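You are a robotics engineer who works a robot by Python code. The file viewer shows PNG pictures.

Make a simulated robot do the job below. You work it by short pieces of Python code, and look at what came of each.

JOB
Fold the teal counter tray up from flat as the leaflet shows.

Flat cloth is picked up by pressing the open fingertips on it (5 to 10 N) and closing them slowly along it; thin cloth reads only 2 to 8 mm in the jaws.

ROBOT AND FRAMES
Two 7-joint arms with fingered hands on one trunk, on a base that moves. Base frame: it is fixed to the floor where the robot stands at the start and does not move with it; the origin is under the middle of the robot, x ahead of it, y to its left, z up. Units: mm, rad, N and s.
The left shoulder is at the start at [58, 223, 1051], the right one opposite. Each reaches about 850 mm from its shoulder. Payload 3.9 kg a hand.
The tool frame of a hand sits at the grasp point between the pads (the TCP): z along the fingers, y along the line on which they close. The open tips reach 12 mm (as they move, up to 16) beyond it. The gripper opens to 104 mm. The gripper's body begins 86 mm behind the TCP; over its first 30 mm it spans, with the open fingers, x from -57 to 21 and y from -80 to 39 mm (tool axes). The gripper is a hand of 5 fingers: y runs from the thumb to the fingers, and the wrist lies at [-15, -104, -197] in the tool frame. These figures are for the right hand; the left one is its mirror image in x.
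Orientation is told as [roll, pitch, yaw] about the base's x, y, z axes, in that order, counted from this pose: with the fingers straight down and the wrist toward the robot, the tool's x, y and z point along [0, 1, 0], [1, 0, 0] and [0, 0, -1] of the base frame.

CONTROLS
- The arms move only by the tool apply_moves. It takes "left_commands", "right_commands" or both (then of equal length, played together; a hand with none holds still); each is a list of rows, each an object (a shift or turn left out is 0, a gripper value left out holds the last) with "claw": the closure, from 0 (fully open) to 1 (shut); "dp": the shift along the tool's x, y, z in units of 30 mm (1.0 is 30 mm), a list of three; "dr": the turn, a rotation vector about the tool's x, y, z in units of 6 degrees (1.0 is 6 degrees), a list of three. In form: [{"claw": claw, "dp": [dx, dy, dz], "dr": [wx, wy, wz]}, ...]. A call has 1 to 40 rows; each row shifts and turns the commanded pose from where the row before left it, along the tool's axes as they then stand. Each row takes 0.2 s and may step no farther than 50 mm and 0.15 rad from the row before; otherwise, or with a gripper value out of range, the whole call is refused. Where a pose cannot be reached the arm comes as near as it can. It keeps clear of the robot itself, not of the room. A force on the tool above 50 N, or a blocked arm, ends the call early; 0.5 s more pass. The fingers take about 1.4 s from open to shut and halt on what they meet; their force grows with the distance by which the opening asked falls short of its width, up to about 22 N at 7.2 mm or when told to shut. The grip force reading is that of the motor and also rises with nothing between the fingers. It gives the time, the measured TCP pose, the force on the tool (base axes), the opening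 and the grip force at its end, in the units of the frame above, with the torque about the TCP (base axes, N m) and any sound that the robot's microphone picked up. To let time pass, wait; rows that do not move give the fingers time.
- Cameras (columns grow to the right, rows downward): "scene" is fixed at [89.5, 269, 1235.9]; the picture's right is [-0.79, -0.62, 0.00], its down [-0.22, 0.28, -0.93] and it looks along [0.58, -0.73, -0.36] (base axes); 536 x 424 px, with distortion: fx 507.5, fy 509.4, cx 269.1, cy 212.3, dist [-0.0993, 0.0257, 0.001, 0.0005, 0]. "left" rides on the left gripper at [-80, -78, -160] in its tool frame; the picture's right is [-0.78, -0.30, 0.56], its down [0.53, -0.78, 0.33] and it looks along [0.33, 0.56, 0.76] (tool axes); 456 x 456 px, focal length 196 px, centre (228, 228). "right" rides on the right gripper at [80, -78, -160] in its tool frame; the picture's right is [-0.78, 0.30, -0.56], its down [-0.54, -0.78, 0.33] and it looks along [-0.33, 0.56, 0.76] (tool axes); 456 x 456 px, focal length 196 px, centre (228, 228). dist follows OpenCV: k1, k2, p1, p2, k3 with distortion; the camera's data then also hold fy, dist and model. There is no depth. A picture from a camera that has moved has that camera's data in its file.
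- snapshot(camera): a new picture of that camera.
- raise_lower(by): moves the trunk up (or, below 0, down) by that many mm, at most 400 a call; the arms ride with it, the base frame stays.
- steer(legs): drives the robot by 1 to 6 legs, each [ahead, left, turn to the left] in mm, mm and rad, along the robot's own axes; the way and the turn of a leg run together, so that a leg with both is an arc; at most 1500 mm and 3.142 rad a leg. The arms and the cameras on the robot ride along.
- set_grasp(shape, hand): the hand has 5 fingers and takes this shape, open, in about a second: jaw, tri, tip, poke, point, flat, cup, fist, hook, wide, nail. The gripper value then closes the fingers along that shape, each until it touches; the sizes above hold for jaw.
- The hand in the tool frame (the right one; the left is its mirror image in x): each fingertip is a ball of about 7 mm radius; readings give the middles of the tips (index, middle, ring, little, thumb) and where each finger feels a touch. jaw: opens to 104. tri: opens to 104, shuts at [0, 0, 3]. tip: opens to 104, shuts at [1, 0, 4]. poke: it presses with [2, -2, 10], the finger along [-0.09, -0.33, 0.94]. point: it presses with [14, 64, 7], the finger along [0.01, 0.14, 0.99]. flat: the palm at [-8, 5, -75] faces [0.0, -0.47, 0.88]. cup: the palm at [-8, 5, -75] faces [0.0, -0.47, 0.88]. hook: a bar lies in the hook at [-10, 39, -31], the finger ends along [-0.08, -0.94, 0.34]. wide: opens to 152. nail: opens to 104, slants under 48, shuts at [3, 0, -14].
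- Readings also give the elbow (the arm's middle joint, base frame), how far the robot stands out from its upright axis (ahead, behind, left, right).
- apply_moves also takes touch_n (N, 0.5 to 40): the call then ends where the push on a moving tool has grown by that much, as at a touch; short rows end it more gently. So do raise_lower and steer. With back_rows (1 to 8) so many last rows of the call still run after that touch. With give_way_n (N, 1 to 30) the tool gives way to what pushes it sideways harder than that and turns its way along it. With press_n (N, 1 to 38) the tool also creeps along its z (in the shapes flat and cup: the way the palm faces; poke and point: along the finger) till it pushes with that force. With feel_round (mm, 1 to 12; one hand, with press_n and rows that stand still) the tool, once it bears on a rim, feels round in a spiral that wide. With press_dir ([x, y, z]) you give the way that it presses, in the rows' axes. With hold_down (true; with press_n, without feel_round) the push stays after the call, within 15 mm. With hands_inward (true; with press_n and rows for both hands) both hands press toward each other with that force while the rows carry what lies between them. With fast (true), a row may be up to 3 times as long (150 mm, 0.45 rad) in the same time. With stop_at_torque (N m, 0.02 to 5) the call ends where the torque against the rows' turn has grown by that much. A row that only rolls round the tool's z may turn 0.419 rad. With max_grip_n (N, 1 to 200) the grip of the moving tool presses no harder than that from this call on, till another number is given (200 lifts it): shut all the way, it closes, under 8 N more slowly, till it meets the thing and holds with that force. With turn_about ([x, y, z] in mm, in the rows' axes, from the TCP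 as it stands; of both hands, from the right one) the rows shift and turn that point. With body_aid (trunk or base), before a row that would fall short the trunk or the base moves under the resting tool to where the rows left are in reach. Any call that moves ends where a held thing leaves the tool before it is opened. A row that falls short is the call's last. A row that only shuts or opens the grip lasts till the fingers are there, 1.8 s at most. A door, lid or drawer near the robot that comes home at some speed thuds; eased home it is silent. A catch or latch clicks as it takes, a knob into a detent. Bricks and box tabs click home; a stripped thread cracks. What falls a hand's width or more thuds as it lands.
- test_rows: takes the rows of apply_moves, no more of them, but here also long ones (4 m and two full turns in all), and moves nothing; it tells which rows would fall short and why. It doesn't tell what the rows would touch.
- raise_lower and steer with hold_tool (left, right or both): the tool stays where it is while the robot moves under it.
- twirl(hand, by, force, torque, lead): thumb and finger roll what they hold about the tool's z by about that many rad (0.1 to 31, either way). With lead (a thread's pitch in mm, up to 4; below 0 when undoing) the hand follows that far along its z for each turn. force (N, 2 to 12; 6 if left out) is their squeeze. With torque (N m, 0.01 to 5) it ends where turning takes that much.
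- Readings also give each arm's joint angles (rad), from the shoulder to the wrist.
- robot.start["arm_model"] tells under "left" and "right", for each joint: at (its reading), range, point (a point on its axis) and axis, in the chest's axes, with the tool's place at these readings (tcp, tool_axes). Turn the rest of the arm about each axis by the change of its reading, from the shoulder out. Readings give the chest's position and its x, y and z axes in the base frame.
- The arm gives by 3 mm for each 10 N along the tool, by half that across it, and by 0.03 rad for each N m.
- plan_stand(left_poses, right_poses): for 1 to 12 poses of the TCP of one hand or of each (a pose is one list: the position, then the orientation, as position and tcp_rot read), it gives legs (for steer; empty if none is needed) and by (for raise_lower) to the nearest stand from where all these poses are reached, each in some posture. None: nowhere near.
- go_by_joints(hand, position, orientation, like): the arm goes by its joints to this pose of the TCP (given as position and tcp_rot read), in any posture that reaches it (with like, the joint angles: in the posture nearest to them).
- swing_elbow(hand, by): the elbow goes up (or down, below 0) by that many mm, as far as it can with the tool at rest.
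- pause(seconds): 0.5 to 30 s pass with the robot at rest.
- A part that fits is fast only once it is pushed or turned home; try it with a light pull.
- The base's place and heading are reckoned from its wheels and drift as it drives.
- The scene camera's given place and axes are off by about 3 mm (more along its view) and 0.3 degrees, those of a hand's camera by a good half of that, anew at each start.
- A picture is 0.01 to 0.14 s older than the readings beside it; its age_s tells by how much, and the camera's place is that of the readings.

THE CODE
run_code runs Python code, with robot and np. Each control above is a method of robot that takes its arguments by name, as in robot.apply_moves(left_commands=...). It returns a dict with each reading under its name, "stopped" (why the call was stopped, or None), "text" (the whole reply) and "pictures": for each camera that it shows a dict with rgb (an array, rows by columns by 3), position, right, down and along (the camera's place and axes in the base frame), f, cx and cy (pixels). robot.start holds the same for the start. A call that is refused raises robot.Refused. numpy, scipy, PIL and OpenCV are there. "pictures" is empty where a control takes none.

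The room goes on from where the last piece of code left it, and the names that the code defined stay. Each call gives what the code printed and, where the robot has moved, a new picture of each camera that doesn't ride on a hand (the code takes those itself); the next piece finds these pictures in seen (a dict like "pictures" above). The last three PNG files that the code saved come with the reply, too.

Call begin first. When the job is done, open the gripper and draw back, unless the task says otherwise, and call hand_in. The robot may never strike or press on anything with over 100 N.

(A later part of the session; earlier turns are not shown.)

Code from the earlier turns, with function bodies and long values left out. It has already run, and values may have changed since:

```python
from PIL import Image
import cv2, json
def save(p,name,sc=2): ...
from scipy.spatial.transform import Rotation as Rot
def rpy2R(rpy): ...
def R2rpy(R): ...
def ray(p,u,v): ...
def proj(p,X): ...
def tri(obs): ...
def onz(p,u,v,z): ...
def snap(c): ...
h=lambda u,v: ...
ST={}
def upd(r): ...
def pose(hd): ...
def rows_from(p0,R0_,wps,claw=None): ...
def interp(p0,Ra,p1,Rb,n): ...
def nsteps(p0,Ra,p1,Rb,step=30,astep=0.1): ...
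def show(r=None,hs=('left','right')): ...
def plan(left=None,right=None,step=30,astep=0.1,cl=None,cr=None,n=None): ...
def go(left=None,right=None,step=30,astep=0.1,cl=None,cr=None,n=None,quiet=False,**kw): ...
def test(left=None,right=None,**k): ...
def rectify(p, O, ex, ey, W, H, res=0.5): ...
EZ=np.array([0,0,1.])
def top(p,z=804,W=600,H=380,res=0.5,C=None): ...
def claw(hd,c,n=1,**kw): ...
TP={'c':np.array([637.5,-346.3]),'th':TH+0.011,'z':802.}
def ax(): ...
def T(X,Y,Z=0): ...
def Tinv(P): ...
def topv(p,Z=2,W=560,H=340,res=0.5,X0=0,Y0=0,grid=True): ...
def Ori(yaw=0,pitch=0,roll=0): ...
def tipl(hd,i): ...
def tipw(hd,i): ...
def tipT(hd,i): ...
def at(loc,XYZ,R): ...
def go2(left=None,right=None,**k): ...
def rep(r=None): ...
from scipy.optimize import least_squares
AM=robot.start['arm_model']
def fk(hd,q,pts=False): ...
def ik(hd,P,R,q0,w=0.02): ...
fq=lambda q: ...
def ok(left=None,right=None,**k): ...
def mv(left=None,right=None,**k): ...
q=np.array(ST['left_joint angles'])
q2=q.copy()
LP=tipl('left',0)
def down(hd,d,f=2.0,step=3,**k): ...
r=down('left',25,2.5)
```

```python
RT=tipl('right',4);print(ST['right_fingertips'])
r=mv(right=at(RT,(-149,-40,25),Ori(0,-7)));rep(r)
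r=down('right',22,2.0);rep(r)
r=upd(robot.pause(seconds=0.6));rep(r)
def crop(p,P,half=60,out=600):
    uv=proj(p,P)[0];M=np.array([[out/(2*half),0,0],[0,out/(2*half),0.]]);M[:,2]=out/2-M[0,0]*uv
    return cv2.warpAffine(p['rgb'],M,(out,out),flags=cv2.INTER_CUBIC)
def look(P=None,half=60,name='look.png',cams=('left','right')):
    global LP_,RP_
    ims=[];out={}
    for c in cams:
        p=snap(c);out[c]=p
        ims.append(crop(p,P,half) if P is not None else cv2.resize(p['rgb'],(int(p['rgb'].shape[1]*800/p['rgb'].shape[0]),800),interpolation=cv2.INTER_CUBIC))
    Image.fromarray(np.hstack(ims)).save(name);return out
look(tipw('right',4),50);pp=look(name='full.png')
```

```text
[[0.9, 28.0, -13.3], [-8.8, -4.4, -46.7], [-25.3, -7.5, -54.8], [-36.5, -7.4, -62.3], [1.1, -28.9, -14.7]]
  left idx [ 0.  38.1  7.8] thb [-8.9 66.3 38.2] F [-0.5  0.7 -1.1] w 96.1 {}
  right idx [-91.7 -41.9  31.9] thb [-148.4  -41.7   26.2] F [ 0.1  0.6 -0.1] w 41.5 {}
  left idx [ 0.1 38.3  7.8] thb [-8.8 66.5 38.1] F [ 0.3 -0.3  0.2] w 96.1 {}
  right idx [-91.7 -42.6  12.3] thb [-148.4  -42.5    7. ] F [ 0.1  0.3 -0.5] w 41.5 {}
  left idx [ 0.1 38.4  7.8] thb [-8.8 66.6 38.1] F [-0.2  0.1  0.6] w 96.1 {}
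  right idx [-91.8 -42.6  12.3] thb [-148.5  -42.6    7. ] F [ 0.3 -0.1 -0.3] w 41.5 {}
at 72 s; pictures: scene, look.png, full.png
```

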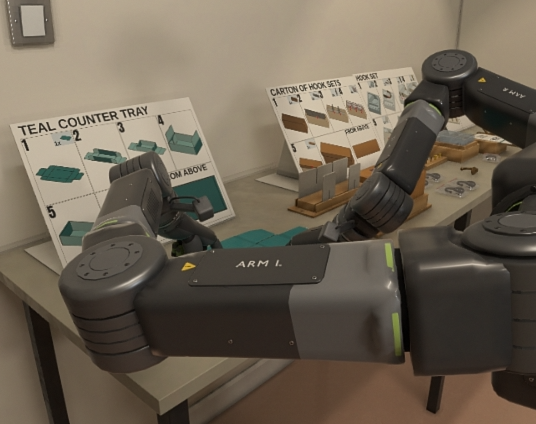

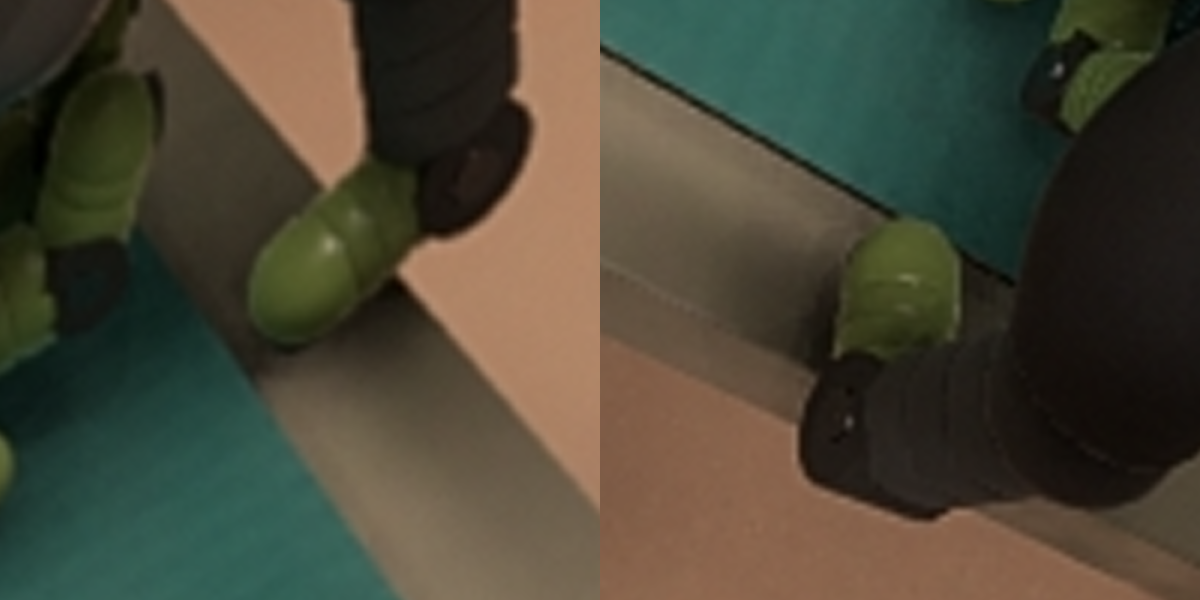

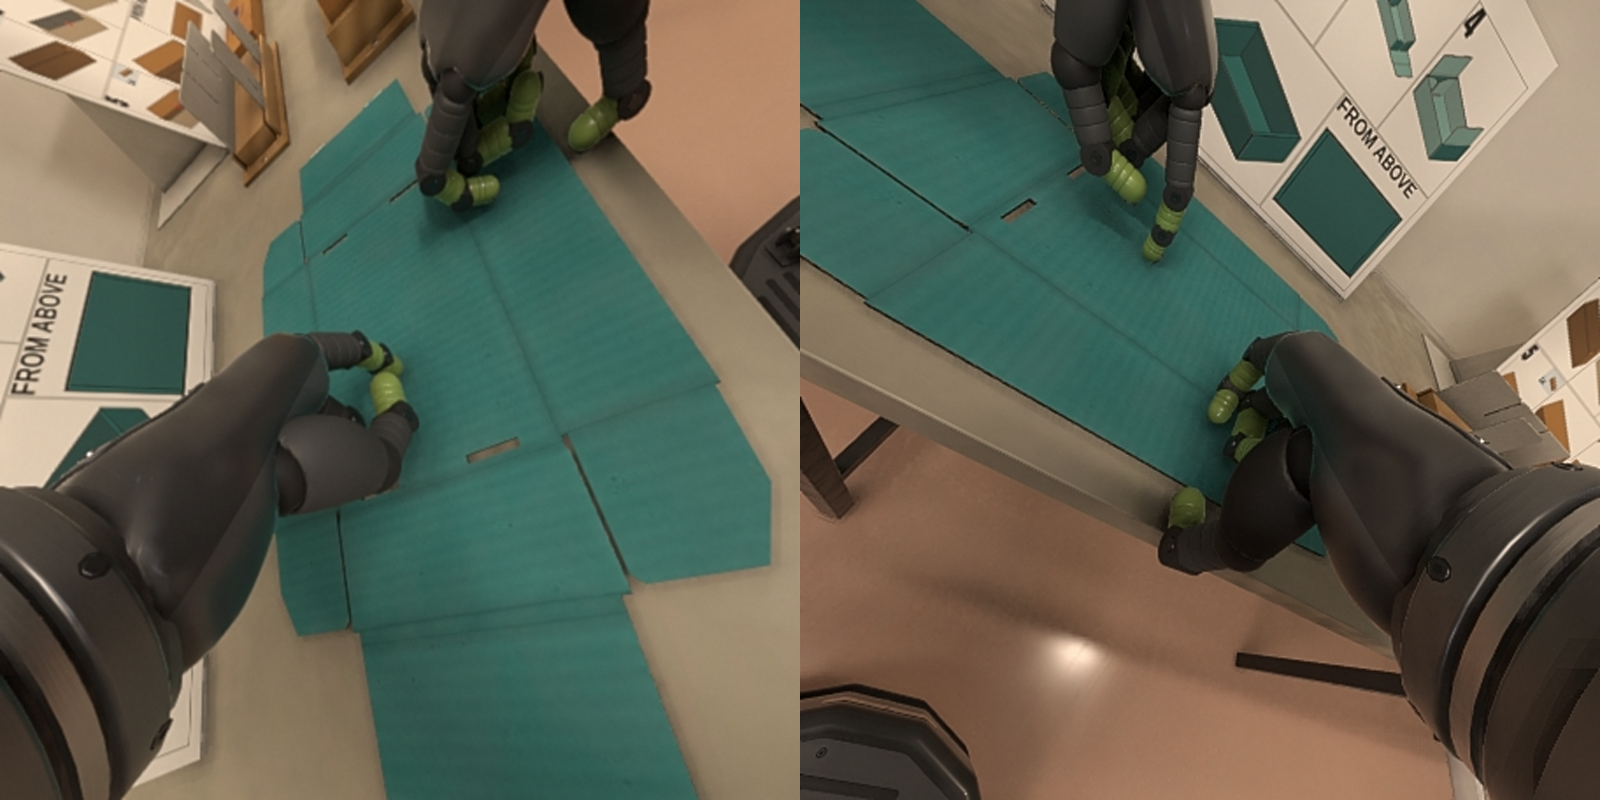

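```python
Z={'dp':[0,0,0]}
def press(hd,f,d=(0,0,-1),n=4,hold=False,**k):
    P,R=pose(hd)
    kw=dict(press_n=f,press_dir=list(map(float,R.T@np.array(d,float))))
    if hold: kw['hold_down']=True
    return upd(robot.apply_moves(**{hd+'_commands':[Z]*n},**kw,**k))
r=press('left',7,n=6,hold=True);rep(r);print(ST['left_fingertips'],ST['left_position'])
r=down('right',6,1.5,step=0.75);rep(r);print(ST['right_fingertips'],ST['right_position'])
r=upd(robot.pause(seconds=1));rep(r)
look(tipw('right',4),50);
```

```text
left idx [ 0.8 36.3  6.4] thb [-8.3 66.  35.8] F [-1.5  1.7  6. ] w 0.0 {'left_touch': [[-14.9, 65.7, 5.4], None, None, None, None]}
  right idx [-92.1 -42.4  12.3] thb [-148.7  -42.4    7. ] F [-0.2 -0.3 -1.2] w 41.5 {}
[[-14.1, 62.5, 0.1], [9.2, -7.0, -56.9], [23.9, -9.6, -61.9], [37.1, -10.2, -66.8], [-18.1, 29.7, -27.0]] [649.1, -246.8, 812.9]
STOPPED stopped in row 4 (right hand): the force on the tool changed by as much as was asked; the commanded pose now lies on the row's line, as far along as the tool got
  >> stopped in row 4 (right hand): the force on the tool changed by as much as was asked; the commanded pose now lies on the row's line, as far along as the tool got
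  left idx [ 2.7 37.   6.5] thb [-7.5 65.5 35.9] F [-0.4  1.6  7.3] w 0.0 {'left_touch': [[-14.9, 67.3, 5.4], None, None, None, None]}
  right idx [-91.9 -43.3  11.7] thb [-148.6  -43.2    6.4] F [ 0.1 -0.2 -0.3] w 41.5 {'right_touch': [None, None, None, None, [-2.7, -30.9, -6.1]]}
[[0.9, 28.0, -13.3], [-8.8, -4.4, -46.7], [-25.3, -7.5, -54.8], [-36.5, -7.4, -62.3], [1.1, -28.9, -14.7]] [516.4, -381.7, 797.2]
  left idx [ 1.7 35.4  7. ] thb [-7.7 65.9 35.7] F [-1.3  1.9  6. ] w 95.7 {'left_touch': [[-14.4, 67.2, 4.9], None, None, None, None]}
  right idx [-91.8 -43.4  11.7] thb [-148.5  -43.3    6.4] F [1.  0.4 0.3] w 41.5 {}
at 76 s; pictures: scene, look.png
```

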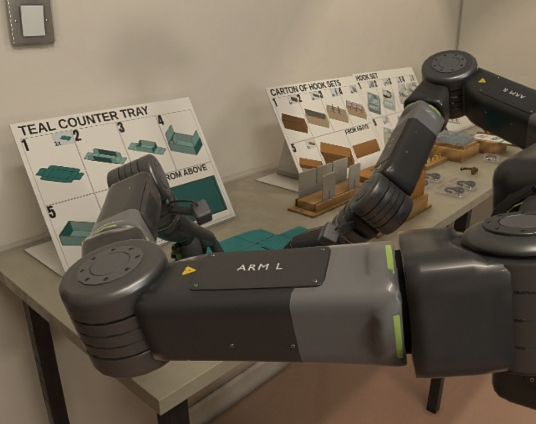

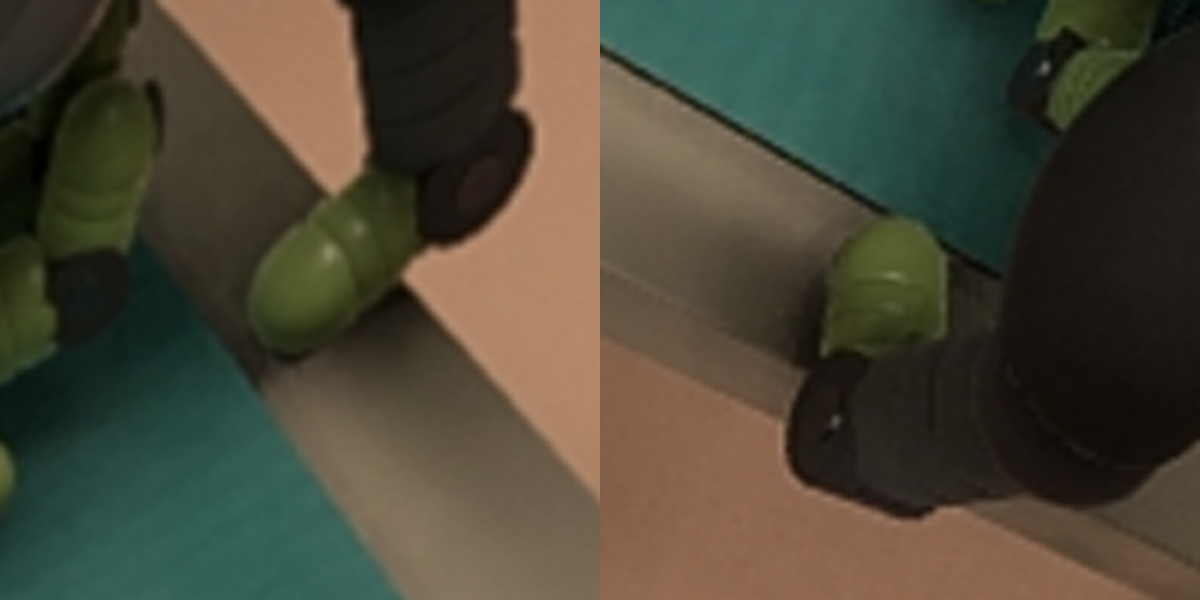

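```python
TP['z']=800.
def rel(hd,dXYZ,n,dR=None,**k):
    P,R=pose(hd);ex,ey=ax();d=ex*dXYZ[0]+ey*dXYZ[1]+EZ*dXYZ[2]
    if 'press_n' in k and 'press_dir' not in k: k['press_dir']=list(map(float,R.T@(-EZ)))
    rows=rows_from(P,R,interp(P,R,P+d,R if dR is None else dR@R,n))
    if k.pop('rest',0): rows+= [Z]*3
    return upd(robot.apply_moves(**{hd+'_commands':rows},**k))
def FT(hd):
    ex,ey=ax();F=np.array(ST[hd+'_ft_force']);return np.array([F@ex,F@ey,F[2]])
def st(r,hd='right',i=4):
    if r.get('stopped'): print('STOPPED',r['stopped'][:90])
    std=('t:','left_','right_','trunk','robot x','stands','chest','left joints','right joints','stopped in')
    ex=[l for l in r['text'].split('\n') if not l.startswith(std)]
    if ex: print('  >>',' | '.join(ex))
    print(hd,'tip',tipT(hd,i),'loc',tipl(hd,i),'F',FT(hd),'touch',r.get(hd+'_touch'))
r=press('right',2.5,n=4);st(r)
for d in(6,3,2,2):
    r=rel('right',(d,0,0),3,press_n=2.5,rest=1);st(r)
rep(r)
look(tipw('right',4),40);
```

```text
right tip [-147.   -40.8    8. ] loc [  1.4 -27.8 -15.7] F [ 1.  -0.   2.2] touch [None, None, None, None, [-2.5, -30.7, -7.8]]
right tip [-143.6  -42.4    7. ] loc [  0.8 -29.  -14.4] F [-1.1  0.8  3.2] touch [None, None, None, None, [-2.9, -32.5, -7.5]]
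right tip [-140.8  -42.9    7.5] loc [  0.8 -29.  -14.4] F [-3.5 -1.1  1.3] touch [None, None, None, None, [-1.2, -25.9, -6.5]]
right tip [-136.3  -43.     8.2] loc [  1.2 -27.6 -15.4] F [-4.  -1.3  2.6] touch [None, None, None, None, [-2.9, -27.3, -6.5]]
right tip [-137.5  -42.7    7.3] loc [  1.4 -29.6 -14.4] F [-3.9 -2.1  3.5] touch [None, None, None, None, [-1.7, -26.6, -6.2]]
  left idx [ 1.7 35.6  8.8] thb [-7.3 65.7 37.7] F [1.7 1.  7.1] w 95.9 {'left_touch': [[-16.6, 67.0, 5.0], None, None, None, None]}
  right idx [-80.1 -43.1  12.8] thb [-137.5  -42.7    7.3] F [-4.  -1.8  3.5] w 41.7 {'right_touch': [None, None, None, None, [-1.7, -26.6, -6.2]]}
at 84 s; pictures: scene, look.png
```

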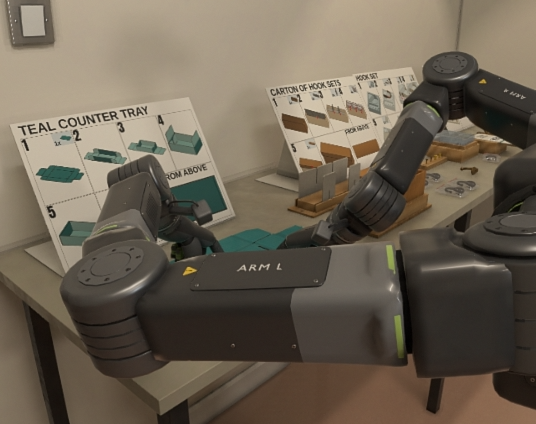

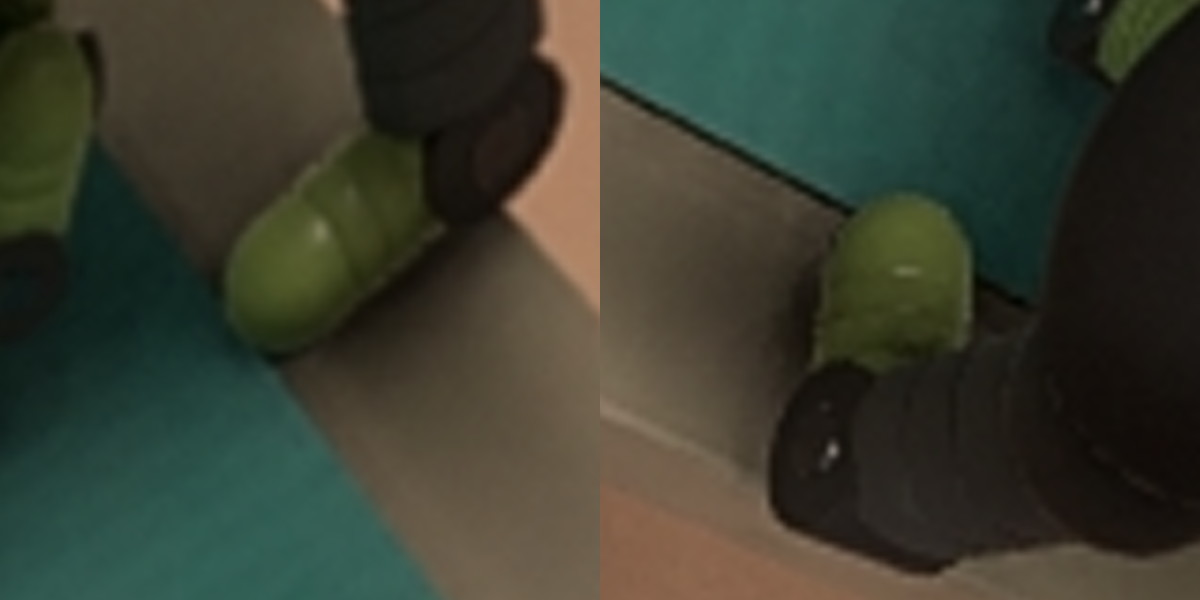

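```python
pa=snap('right')
r=rel('right',(0.5,0,9),5,rest=1);st(r);rep(r)
pp=look(tipw('right',4),50)
Image.fromarray(np.vstack([topv(pa,Z=3),topv(pp['right'],Z=3)])).save('a.png')
```

```text
right tip [-135.2  -42.4   17. ] loc [  1.4 -29.6 -14.4] F [ 0.4 -0.1  0.4] touch None
  left idx [ 2.9 36.3  8.3] thb [-6.1 66.3 37.1] F [1.1 1.7 6.5] w 95.9 {'left_touch': [[-15.0, 67.1, 4.9], None, None, None, None]}
  right idx [-77.9 -42.9  22.7] thb [-135.2  -42.4   17. ] F [ 0.4 -0.1  0.4] w 42.4 {}
at 86 s; pictures: scene, look.png, a.png
```

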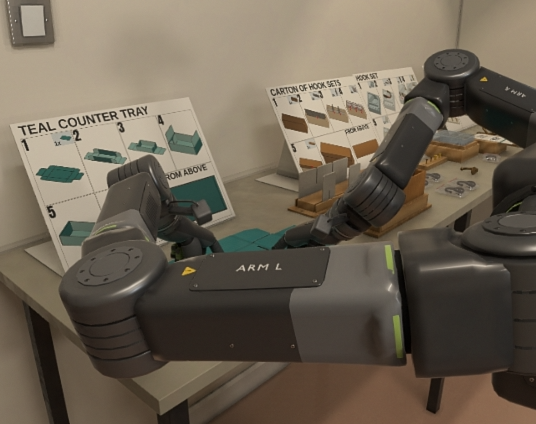

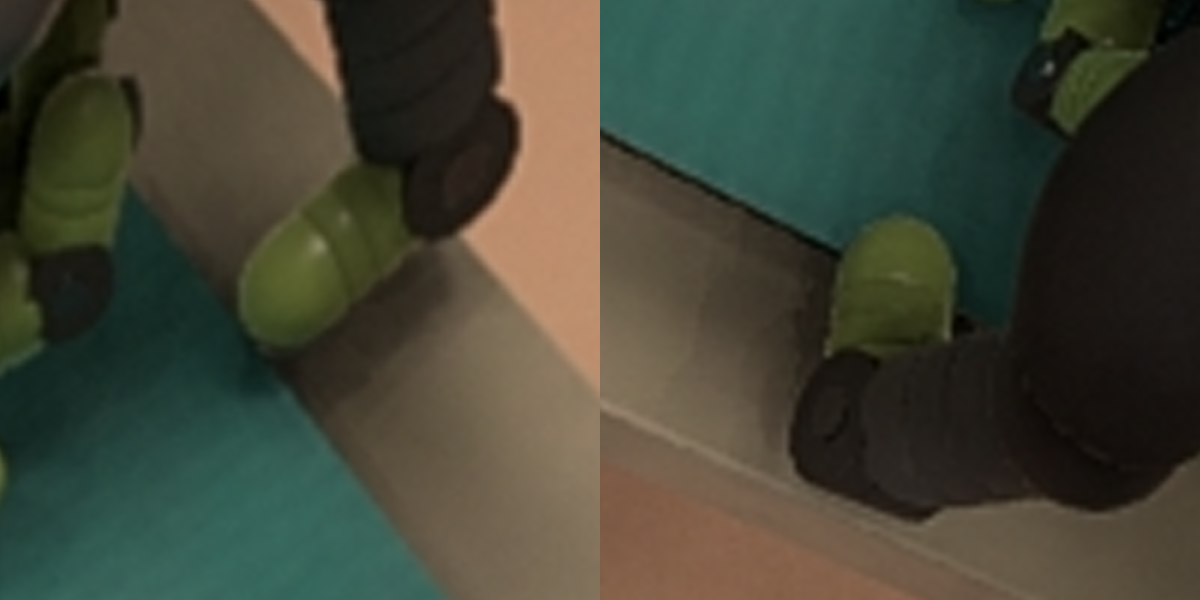

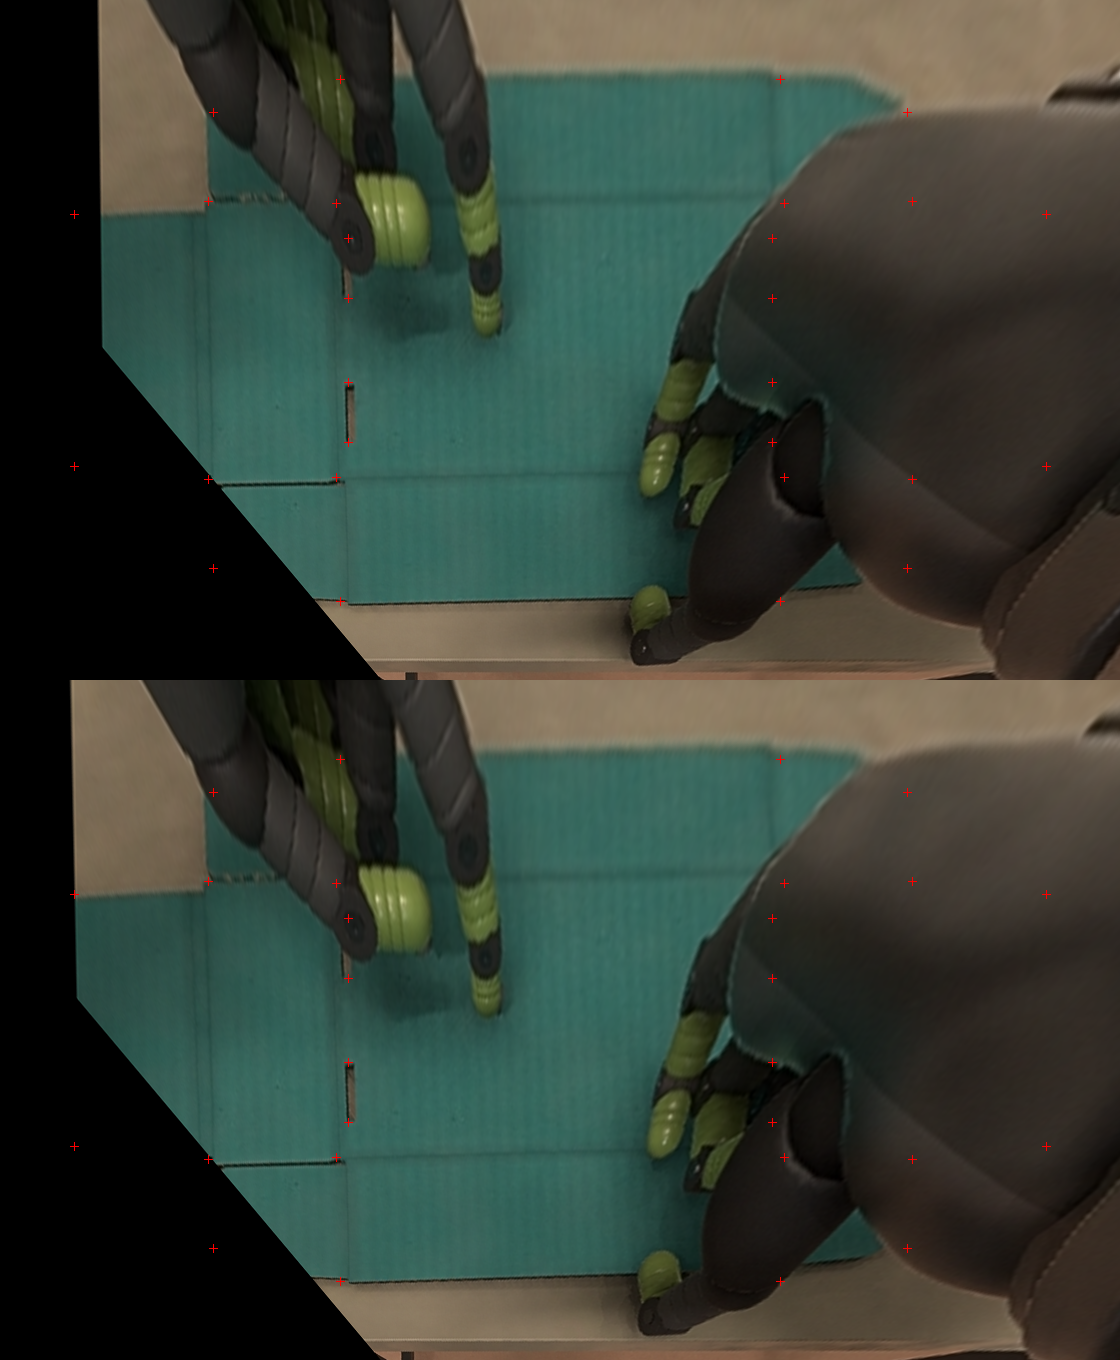

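```python
def fing(hd,i): 
    t=ST.get(hd+'_touch');return t
for c,pit in[(0.6,-2),(0.55,-7),(0.5,-7)]:
    r=claw('right',c,2);RT=tipl('right',4)
    r=go2(right=at(RT,(-147,-30,14),Ori(0,pit)))
    r=press('right',2.5,n=7);st(r);t=r.get('right_touch')
    if t and t[4]: print('   c',c,'pit',pit,'rel',np.array(t[4])-tipl('right',4),'idx',tipT('right',0))
    r=rel('right',(0,0,8),2)
```

```text
right tip [-146.1  -30.6    9. ] loc [  1.4 -29.6 -14.4] F [-0.1 -0.3  2.3] touch [[5.0, 24.3, -6.4], None, None, None, None]
right tip [-145.6  -30.7    6.8] loc [  0.7 -30.6 -14.1] F [0.1 0.7 1. ] touch [None, None, None, None, [-2.3, -34.5, -7.6]]
   c 0.55 pit -7 rel [-3.  -3.9  6.5] idx [-84.6 -31.   14.3]
right tip [-144.8  -29.7    7.6] loc [ -0.6 -33.1 -11.7] F [ 0.1 -0.1  2.8] touch [None, None, None, None, [-4.1, -29.0, -3.8]]
   c 0.5 pit -7 rel [-3.5  4.1  7.9] idx [-78.8 -29.   15.2]
at 99 s; pictures: scene
```

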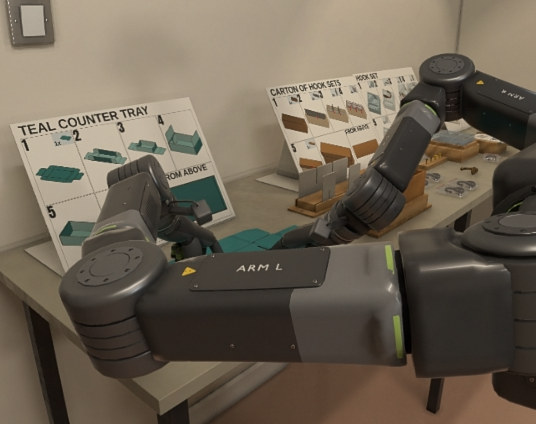

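```python
r=press('left',10,n=5,hold=True);st(r,'left',0)
RT=tipl('right',4)
r=mv(right=at(RT,(-146,-15,13),Ori(15,-7)))
r=press('right',3.5,n=7);st(r)
for d in(5,3,2,2,2):
    r=rel('right',(d,0,0),3,press_n=3.5,rest=1);st(r);print('      L',FT('left'))
look(tipw('right',4),40);
```

```text
left tip [ 2.1 37.1  7.5] loc [-14.2  61.5   0.1] F [-0.3  0.6  9.6] touch [[-15.0, 67.4, 4.5], None, None, None, None]
right tip [-147.1  -14.6    7.7] loc [  0.4 -34.2 -11.5] F [-0.7  0.7  4.8] touch [None, None, None, None, [-3.3, -29.3, -4.2]]
right tip [-141.   -15.2    7.1] loc [  0.4 -34.2 -11.5] F [-1.1  0.4  4.7] touch [None, None, None, None, [-3.9, -30.4, -3.4]]
      L [-0.5  0.5  9.3]
right tip [-138.3  -13.     7.7] loc [  1.3 -33.9 -11.4] F [-0.7 -0.3  2.3] touch [None, None, None, None, [-2.8, -30.3, -3.7]]
      L [ 0.2  0.9 10.2]
right tip [-135.3  -14.9    9.3] loc [  1.5 -34.3 -12.1] F [-1.2 -0.9  3.1] touch [None, None, None, None, [-0.8, -29.9, -3.6]]
      L [ 0.4  1.7 10.7]
right tip [-136.1  -14.6    6.8] loc [  1.5 -34.3 -12.1] F [-2.6 -0.4  4.6] touch [None, None, None, None, [-1.6, -30.3, -2.4]]
      L [ 0.1  1.7 10.6]
right tip [-135.6  -14.6    8.5] loc [  1.5 -34.9 -11.9] F [-4.5 -0.7  2.5] touch [None, None, None, None, [-1.1, -30.0, -3.9]]
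      L [1.8 0.6 8.6]
at 111 s; pictures: scene, look.png
```

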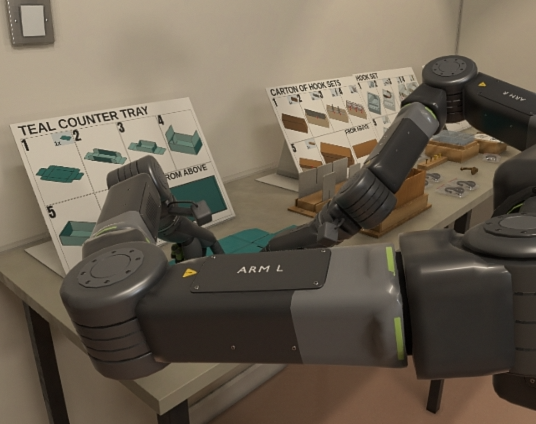

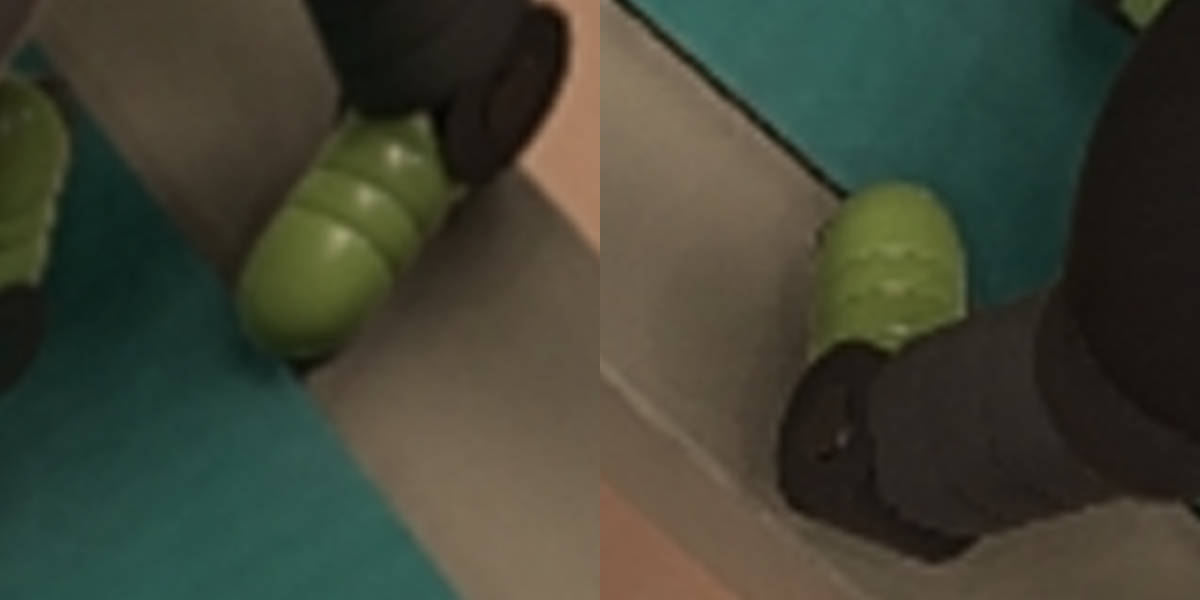

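```python
P,R=pose('right');ex,ey=ax()
r=rel('right',(0,0,10),8,press_n=4.5,press_dir=list(map(float,R.T@ex)),rest=1);st(r);print('      L',FT('left'))
look(tipw('right',4),50);pp=look(name='full.png')
```

```text
right tip [-128.7  -15.9   16.4] loc [ -0.4 -33.6 -11.6] F [ 0.1 -1.   1.1] touch None
      L [1.2 1.5 9.9]
at 114 s; pictures: scene, look.png, full.png
```

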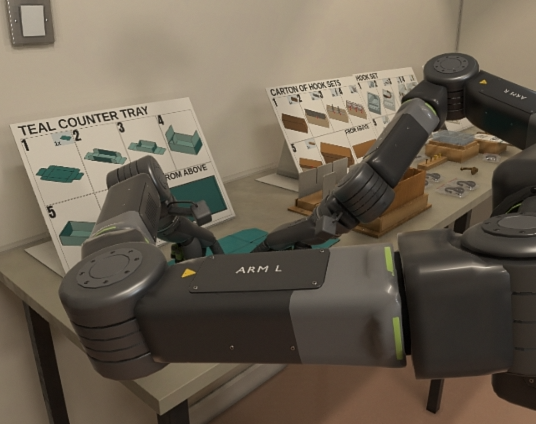

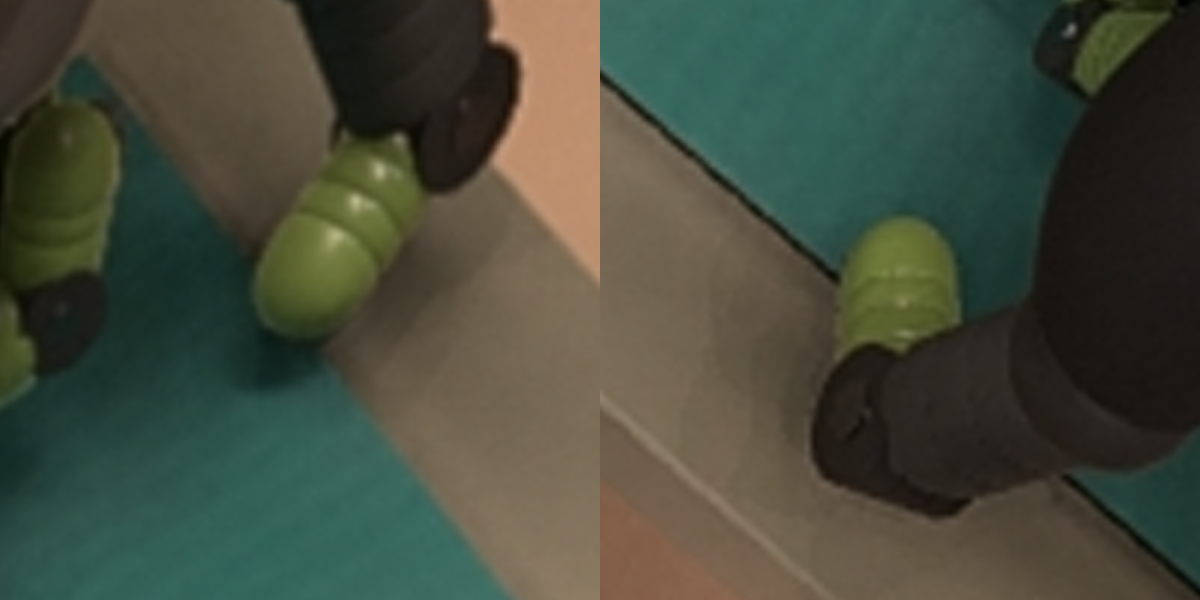

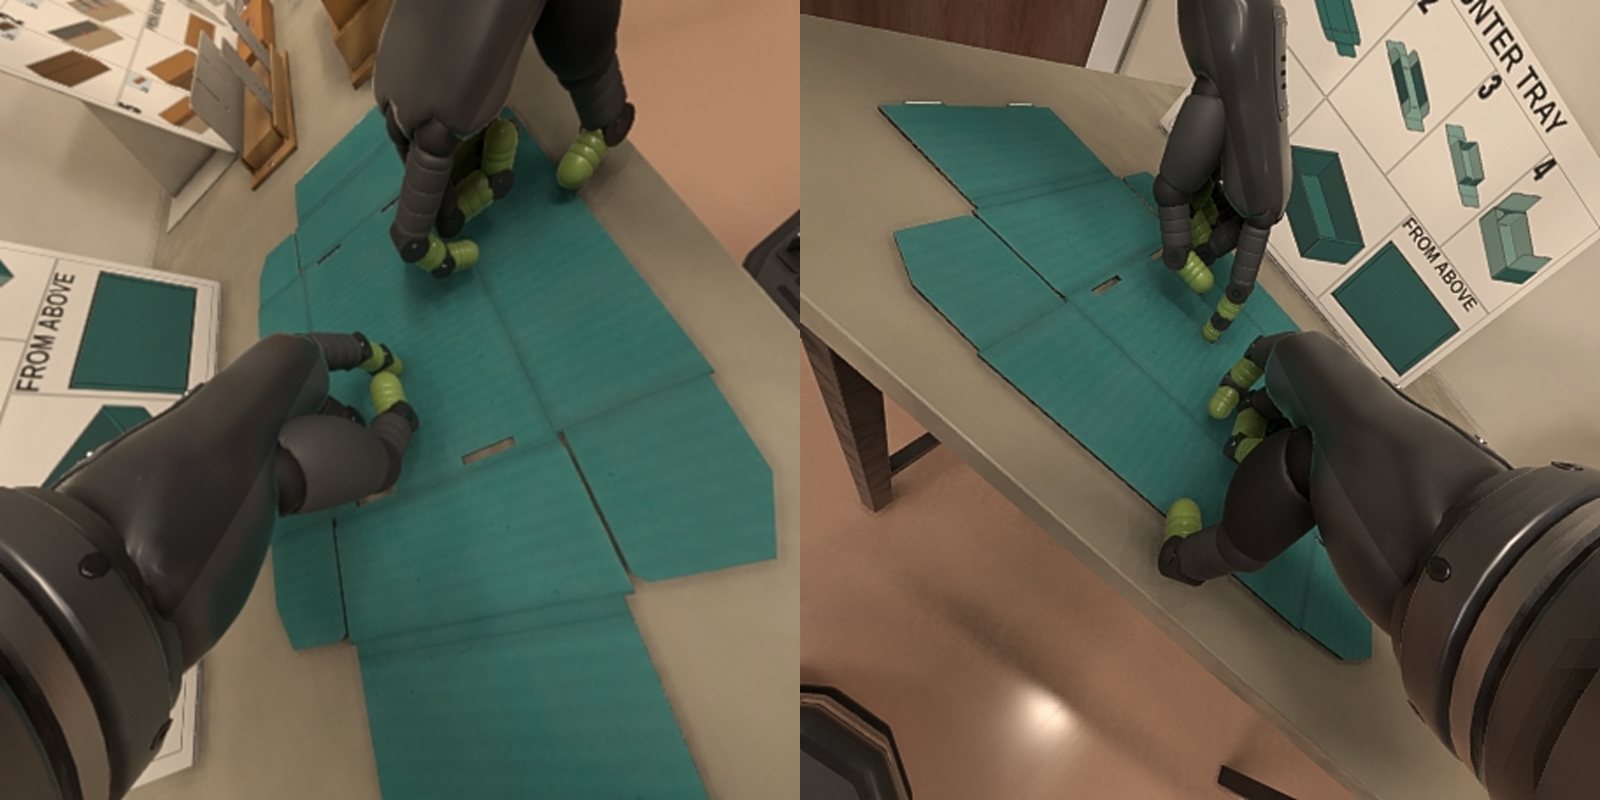

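```python
TAB={'c':TP['c'].copy(),'th':TP['th'],'z':800.}
r=rel('right',(-30,-20,50),4)
RT=tipl('right',4)
r=mv(right=at(RT,(-190,-90,90),Ori(10,-7)))
r=rel('left',(-62,0,0),16,press_n=6,rest=1);st(r,'left',0)
pp=look(name='full.png')
Image.fromarray(np.vstack([topv(pp['right'],Z=3,X0=-50),topv(pp['left'],Z=3,X0=-50)])).save('a.png')
```

```text
left tip [-59.2  36.3   8.2] loc [-14.2  61.8   0.9] F [2.5 0.7 6.9] touch [[-14.3, 65.7, 5.4], None, None, None, None]
at 121 s; pictures: scene, full.png, a.png
```

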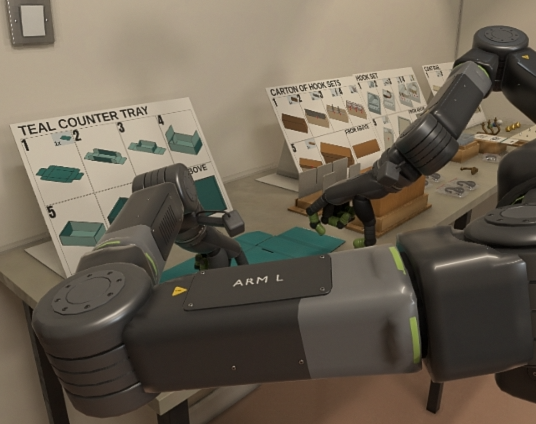

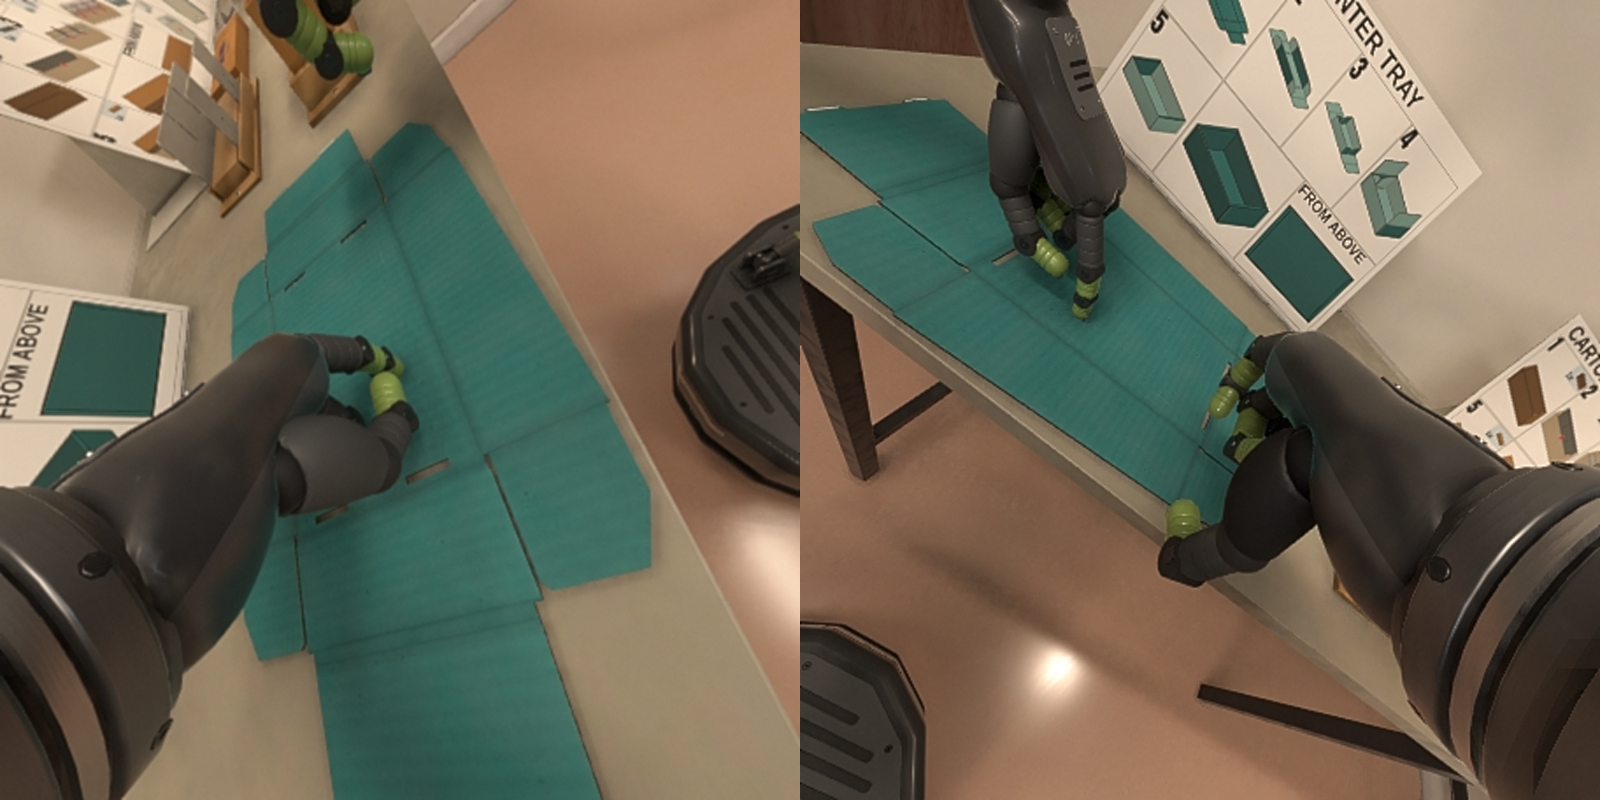

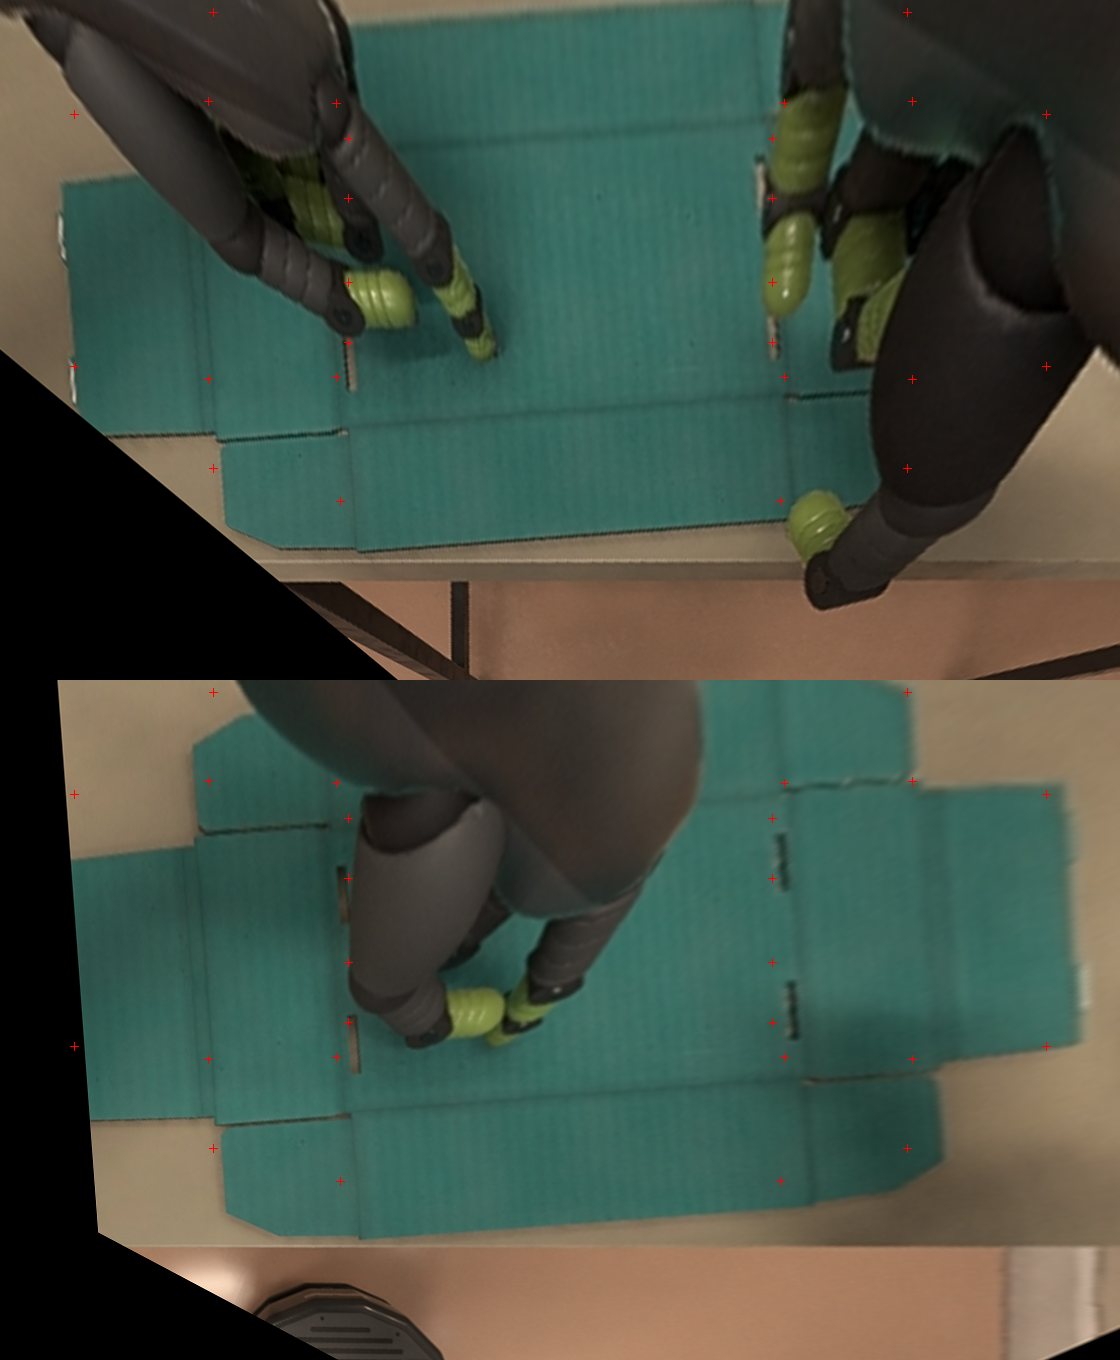

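```python
r=rel('left',(0,0,15),3)
LP=tipl('left',0)
r=mv(left=at(LP,(-15,10,16),Ori(-80,-15)))
r=press('left',4,n=8);st(r,'left',0);print(ST['left_fingertips'])
r=rel('left',(-44,0,0),12,press_n=4,rest=1);st(r,'left',0)
pp=look(name='full.png')
Image.fromarray(np.vstack([topv(pp['right'],Z=3,X0=-50)])).save('a.png')
```

```text
left tip [-13.5   8.8   7.5] loc [-14.2  62.5   0. ] F [-0.3  0.8  2.8] touch [[-13.7, 61.7, 5.0], None, None, None, None]
[[-14.2, 62.5, 0.0], [9.2, -7.0, -56.9], [23.9, -9.6, -61.9], [37.1, -10.2, -66.8], [-18.1, 29.7, -27.0]]
left tip [-56.8   9.3   8.3] loc [-13.9  62.2   0.9] F [ 1.5 -1.1  4.5] touch [[-13.2, 61.0, 4.9], None, None, None, None]
at 130 s; pictures: scene, full.png, a.png
```

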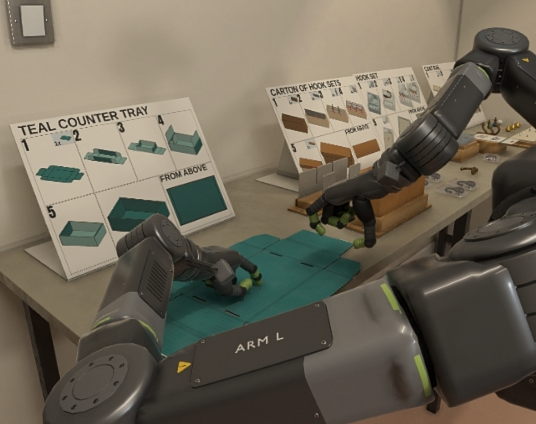

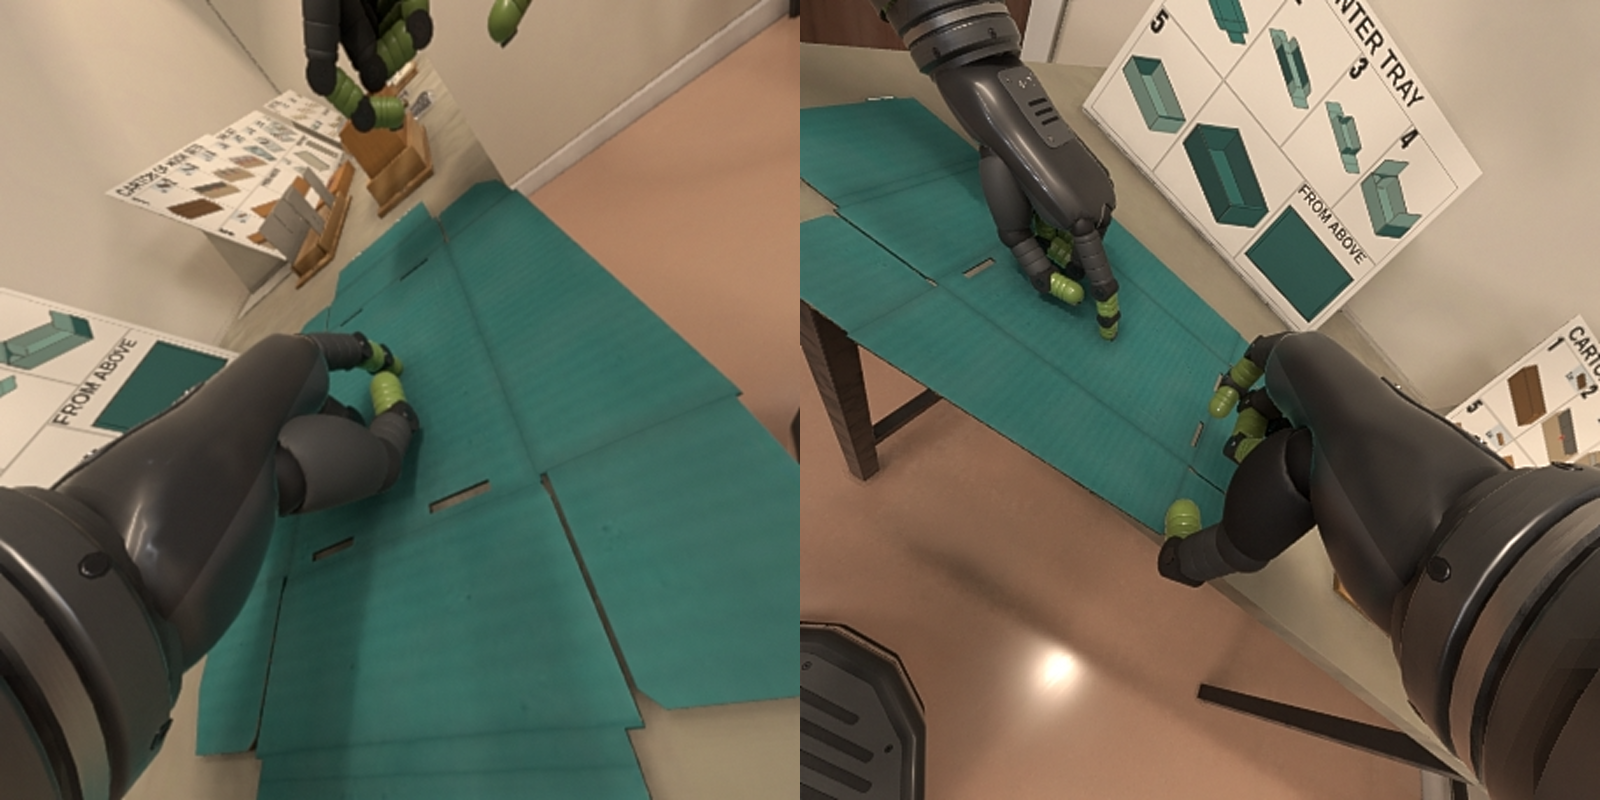

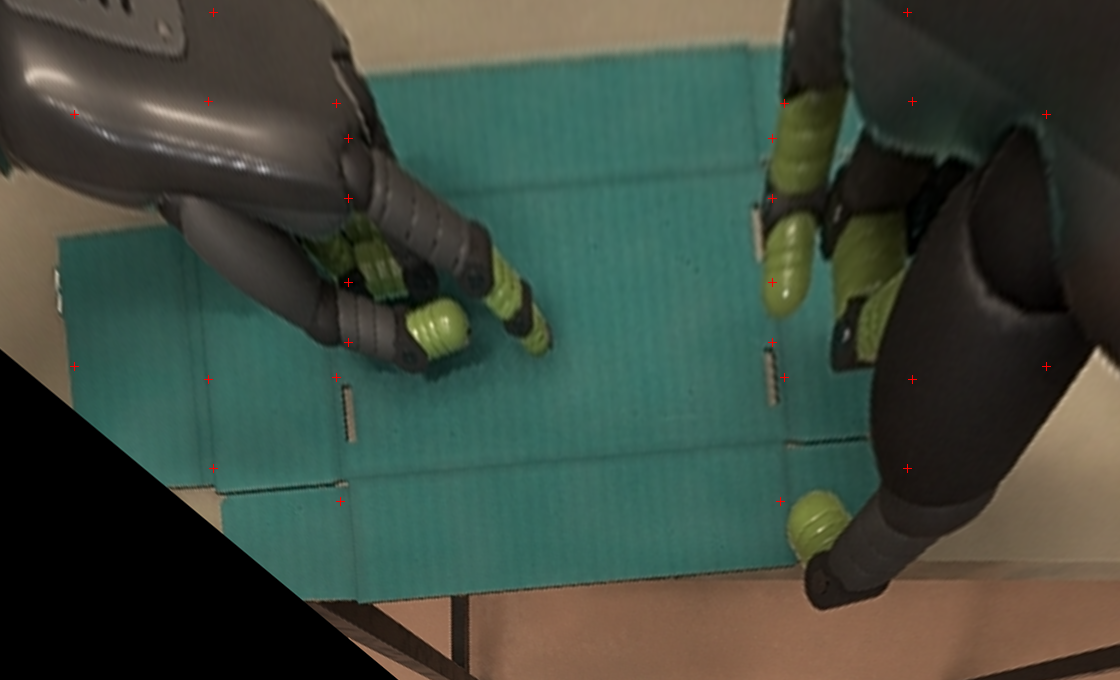

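```python
r=rel('left',(0,0,12),3)
LP=tipl('left',0)
r=mv(left=at(LP,(-25,-25,16),Ori(-80,-10)))
r=press('left',3,n=8);st(r,'left',0)
r=rel('left',(-40,0,0),12,press_n=3,rest=1);st(r,'left',0)
r=rel('left',(0,0,12),3)
r=mv(left=at(LP,(-45,50,30),Ori(-80,5)))
pp=look(name='full.png')
Image.fromarray(np.vstack([topv(pp['right'],Z=3,X0=-50)])).save('a.png')
```

```text
left tip [-24.3 -27.1   8.4] loc [-14.5  64.3  -0.7] F [0.1 1.4 2.6] touch [[-13.3, 63.4, 4.7], None, None, None, None]
left tip [-63.7 -25.6   8.9] loc [-13.6  61.8  -0.1] F [ 1.4 -0.5  2.8] touch [[-13.9, 60.9, 5.1], None, None, None, None]
at 140 s; pictures: scene, full.png, a.png
```

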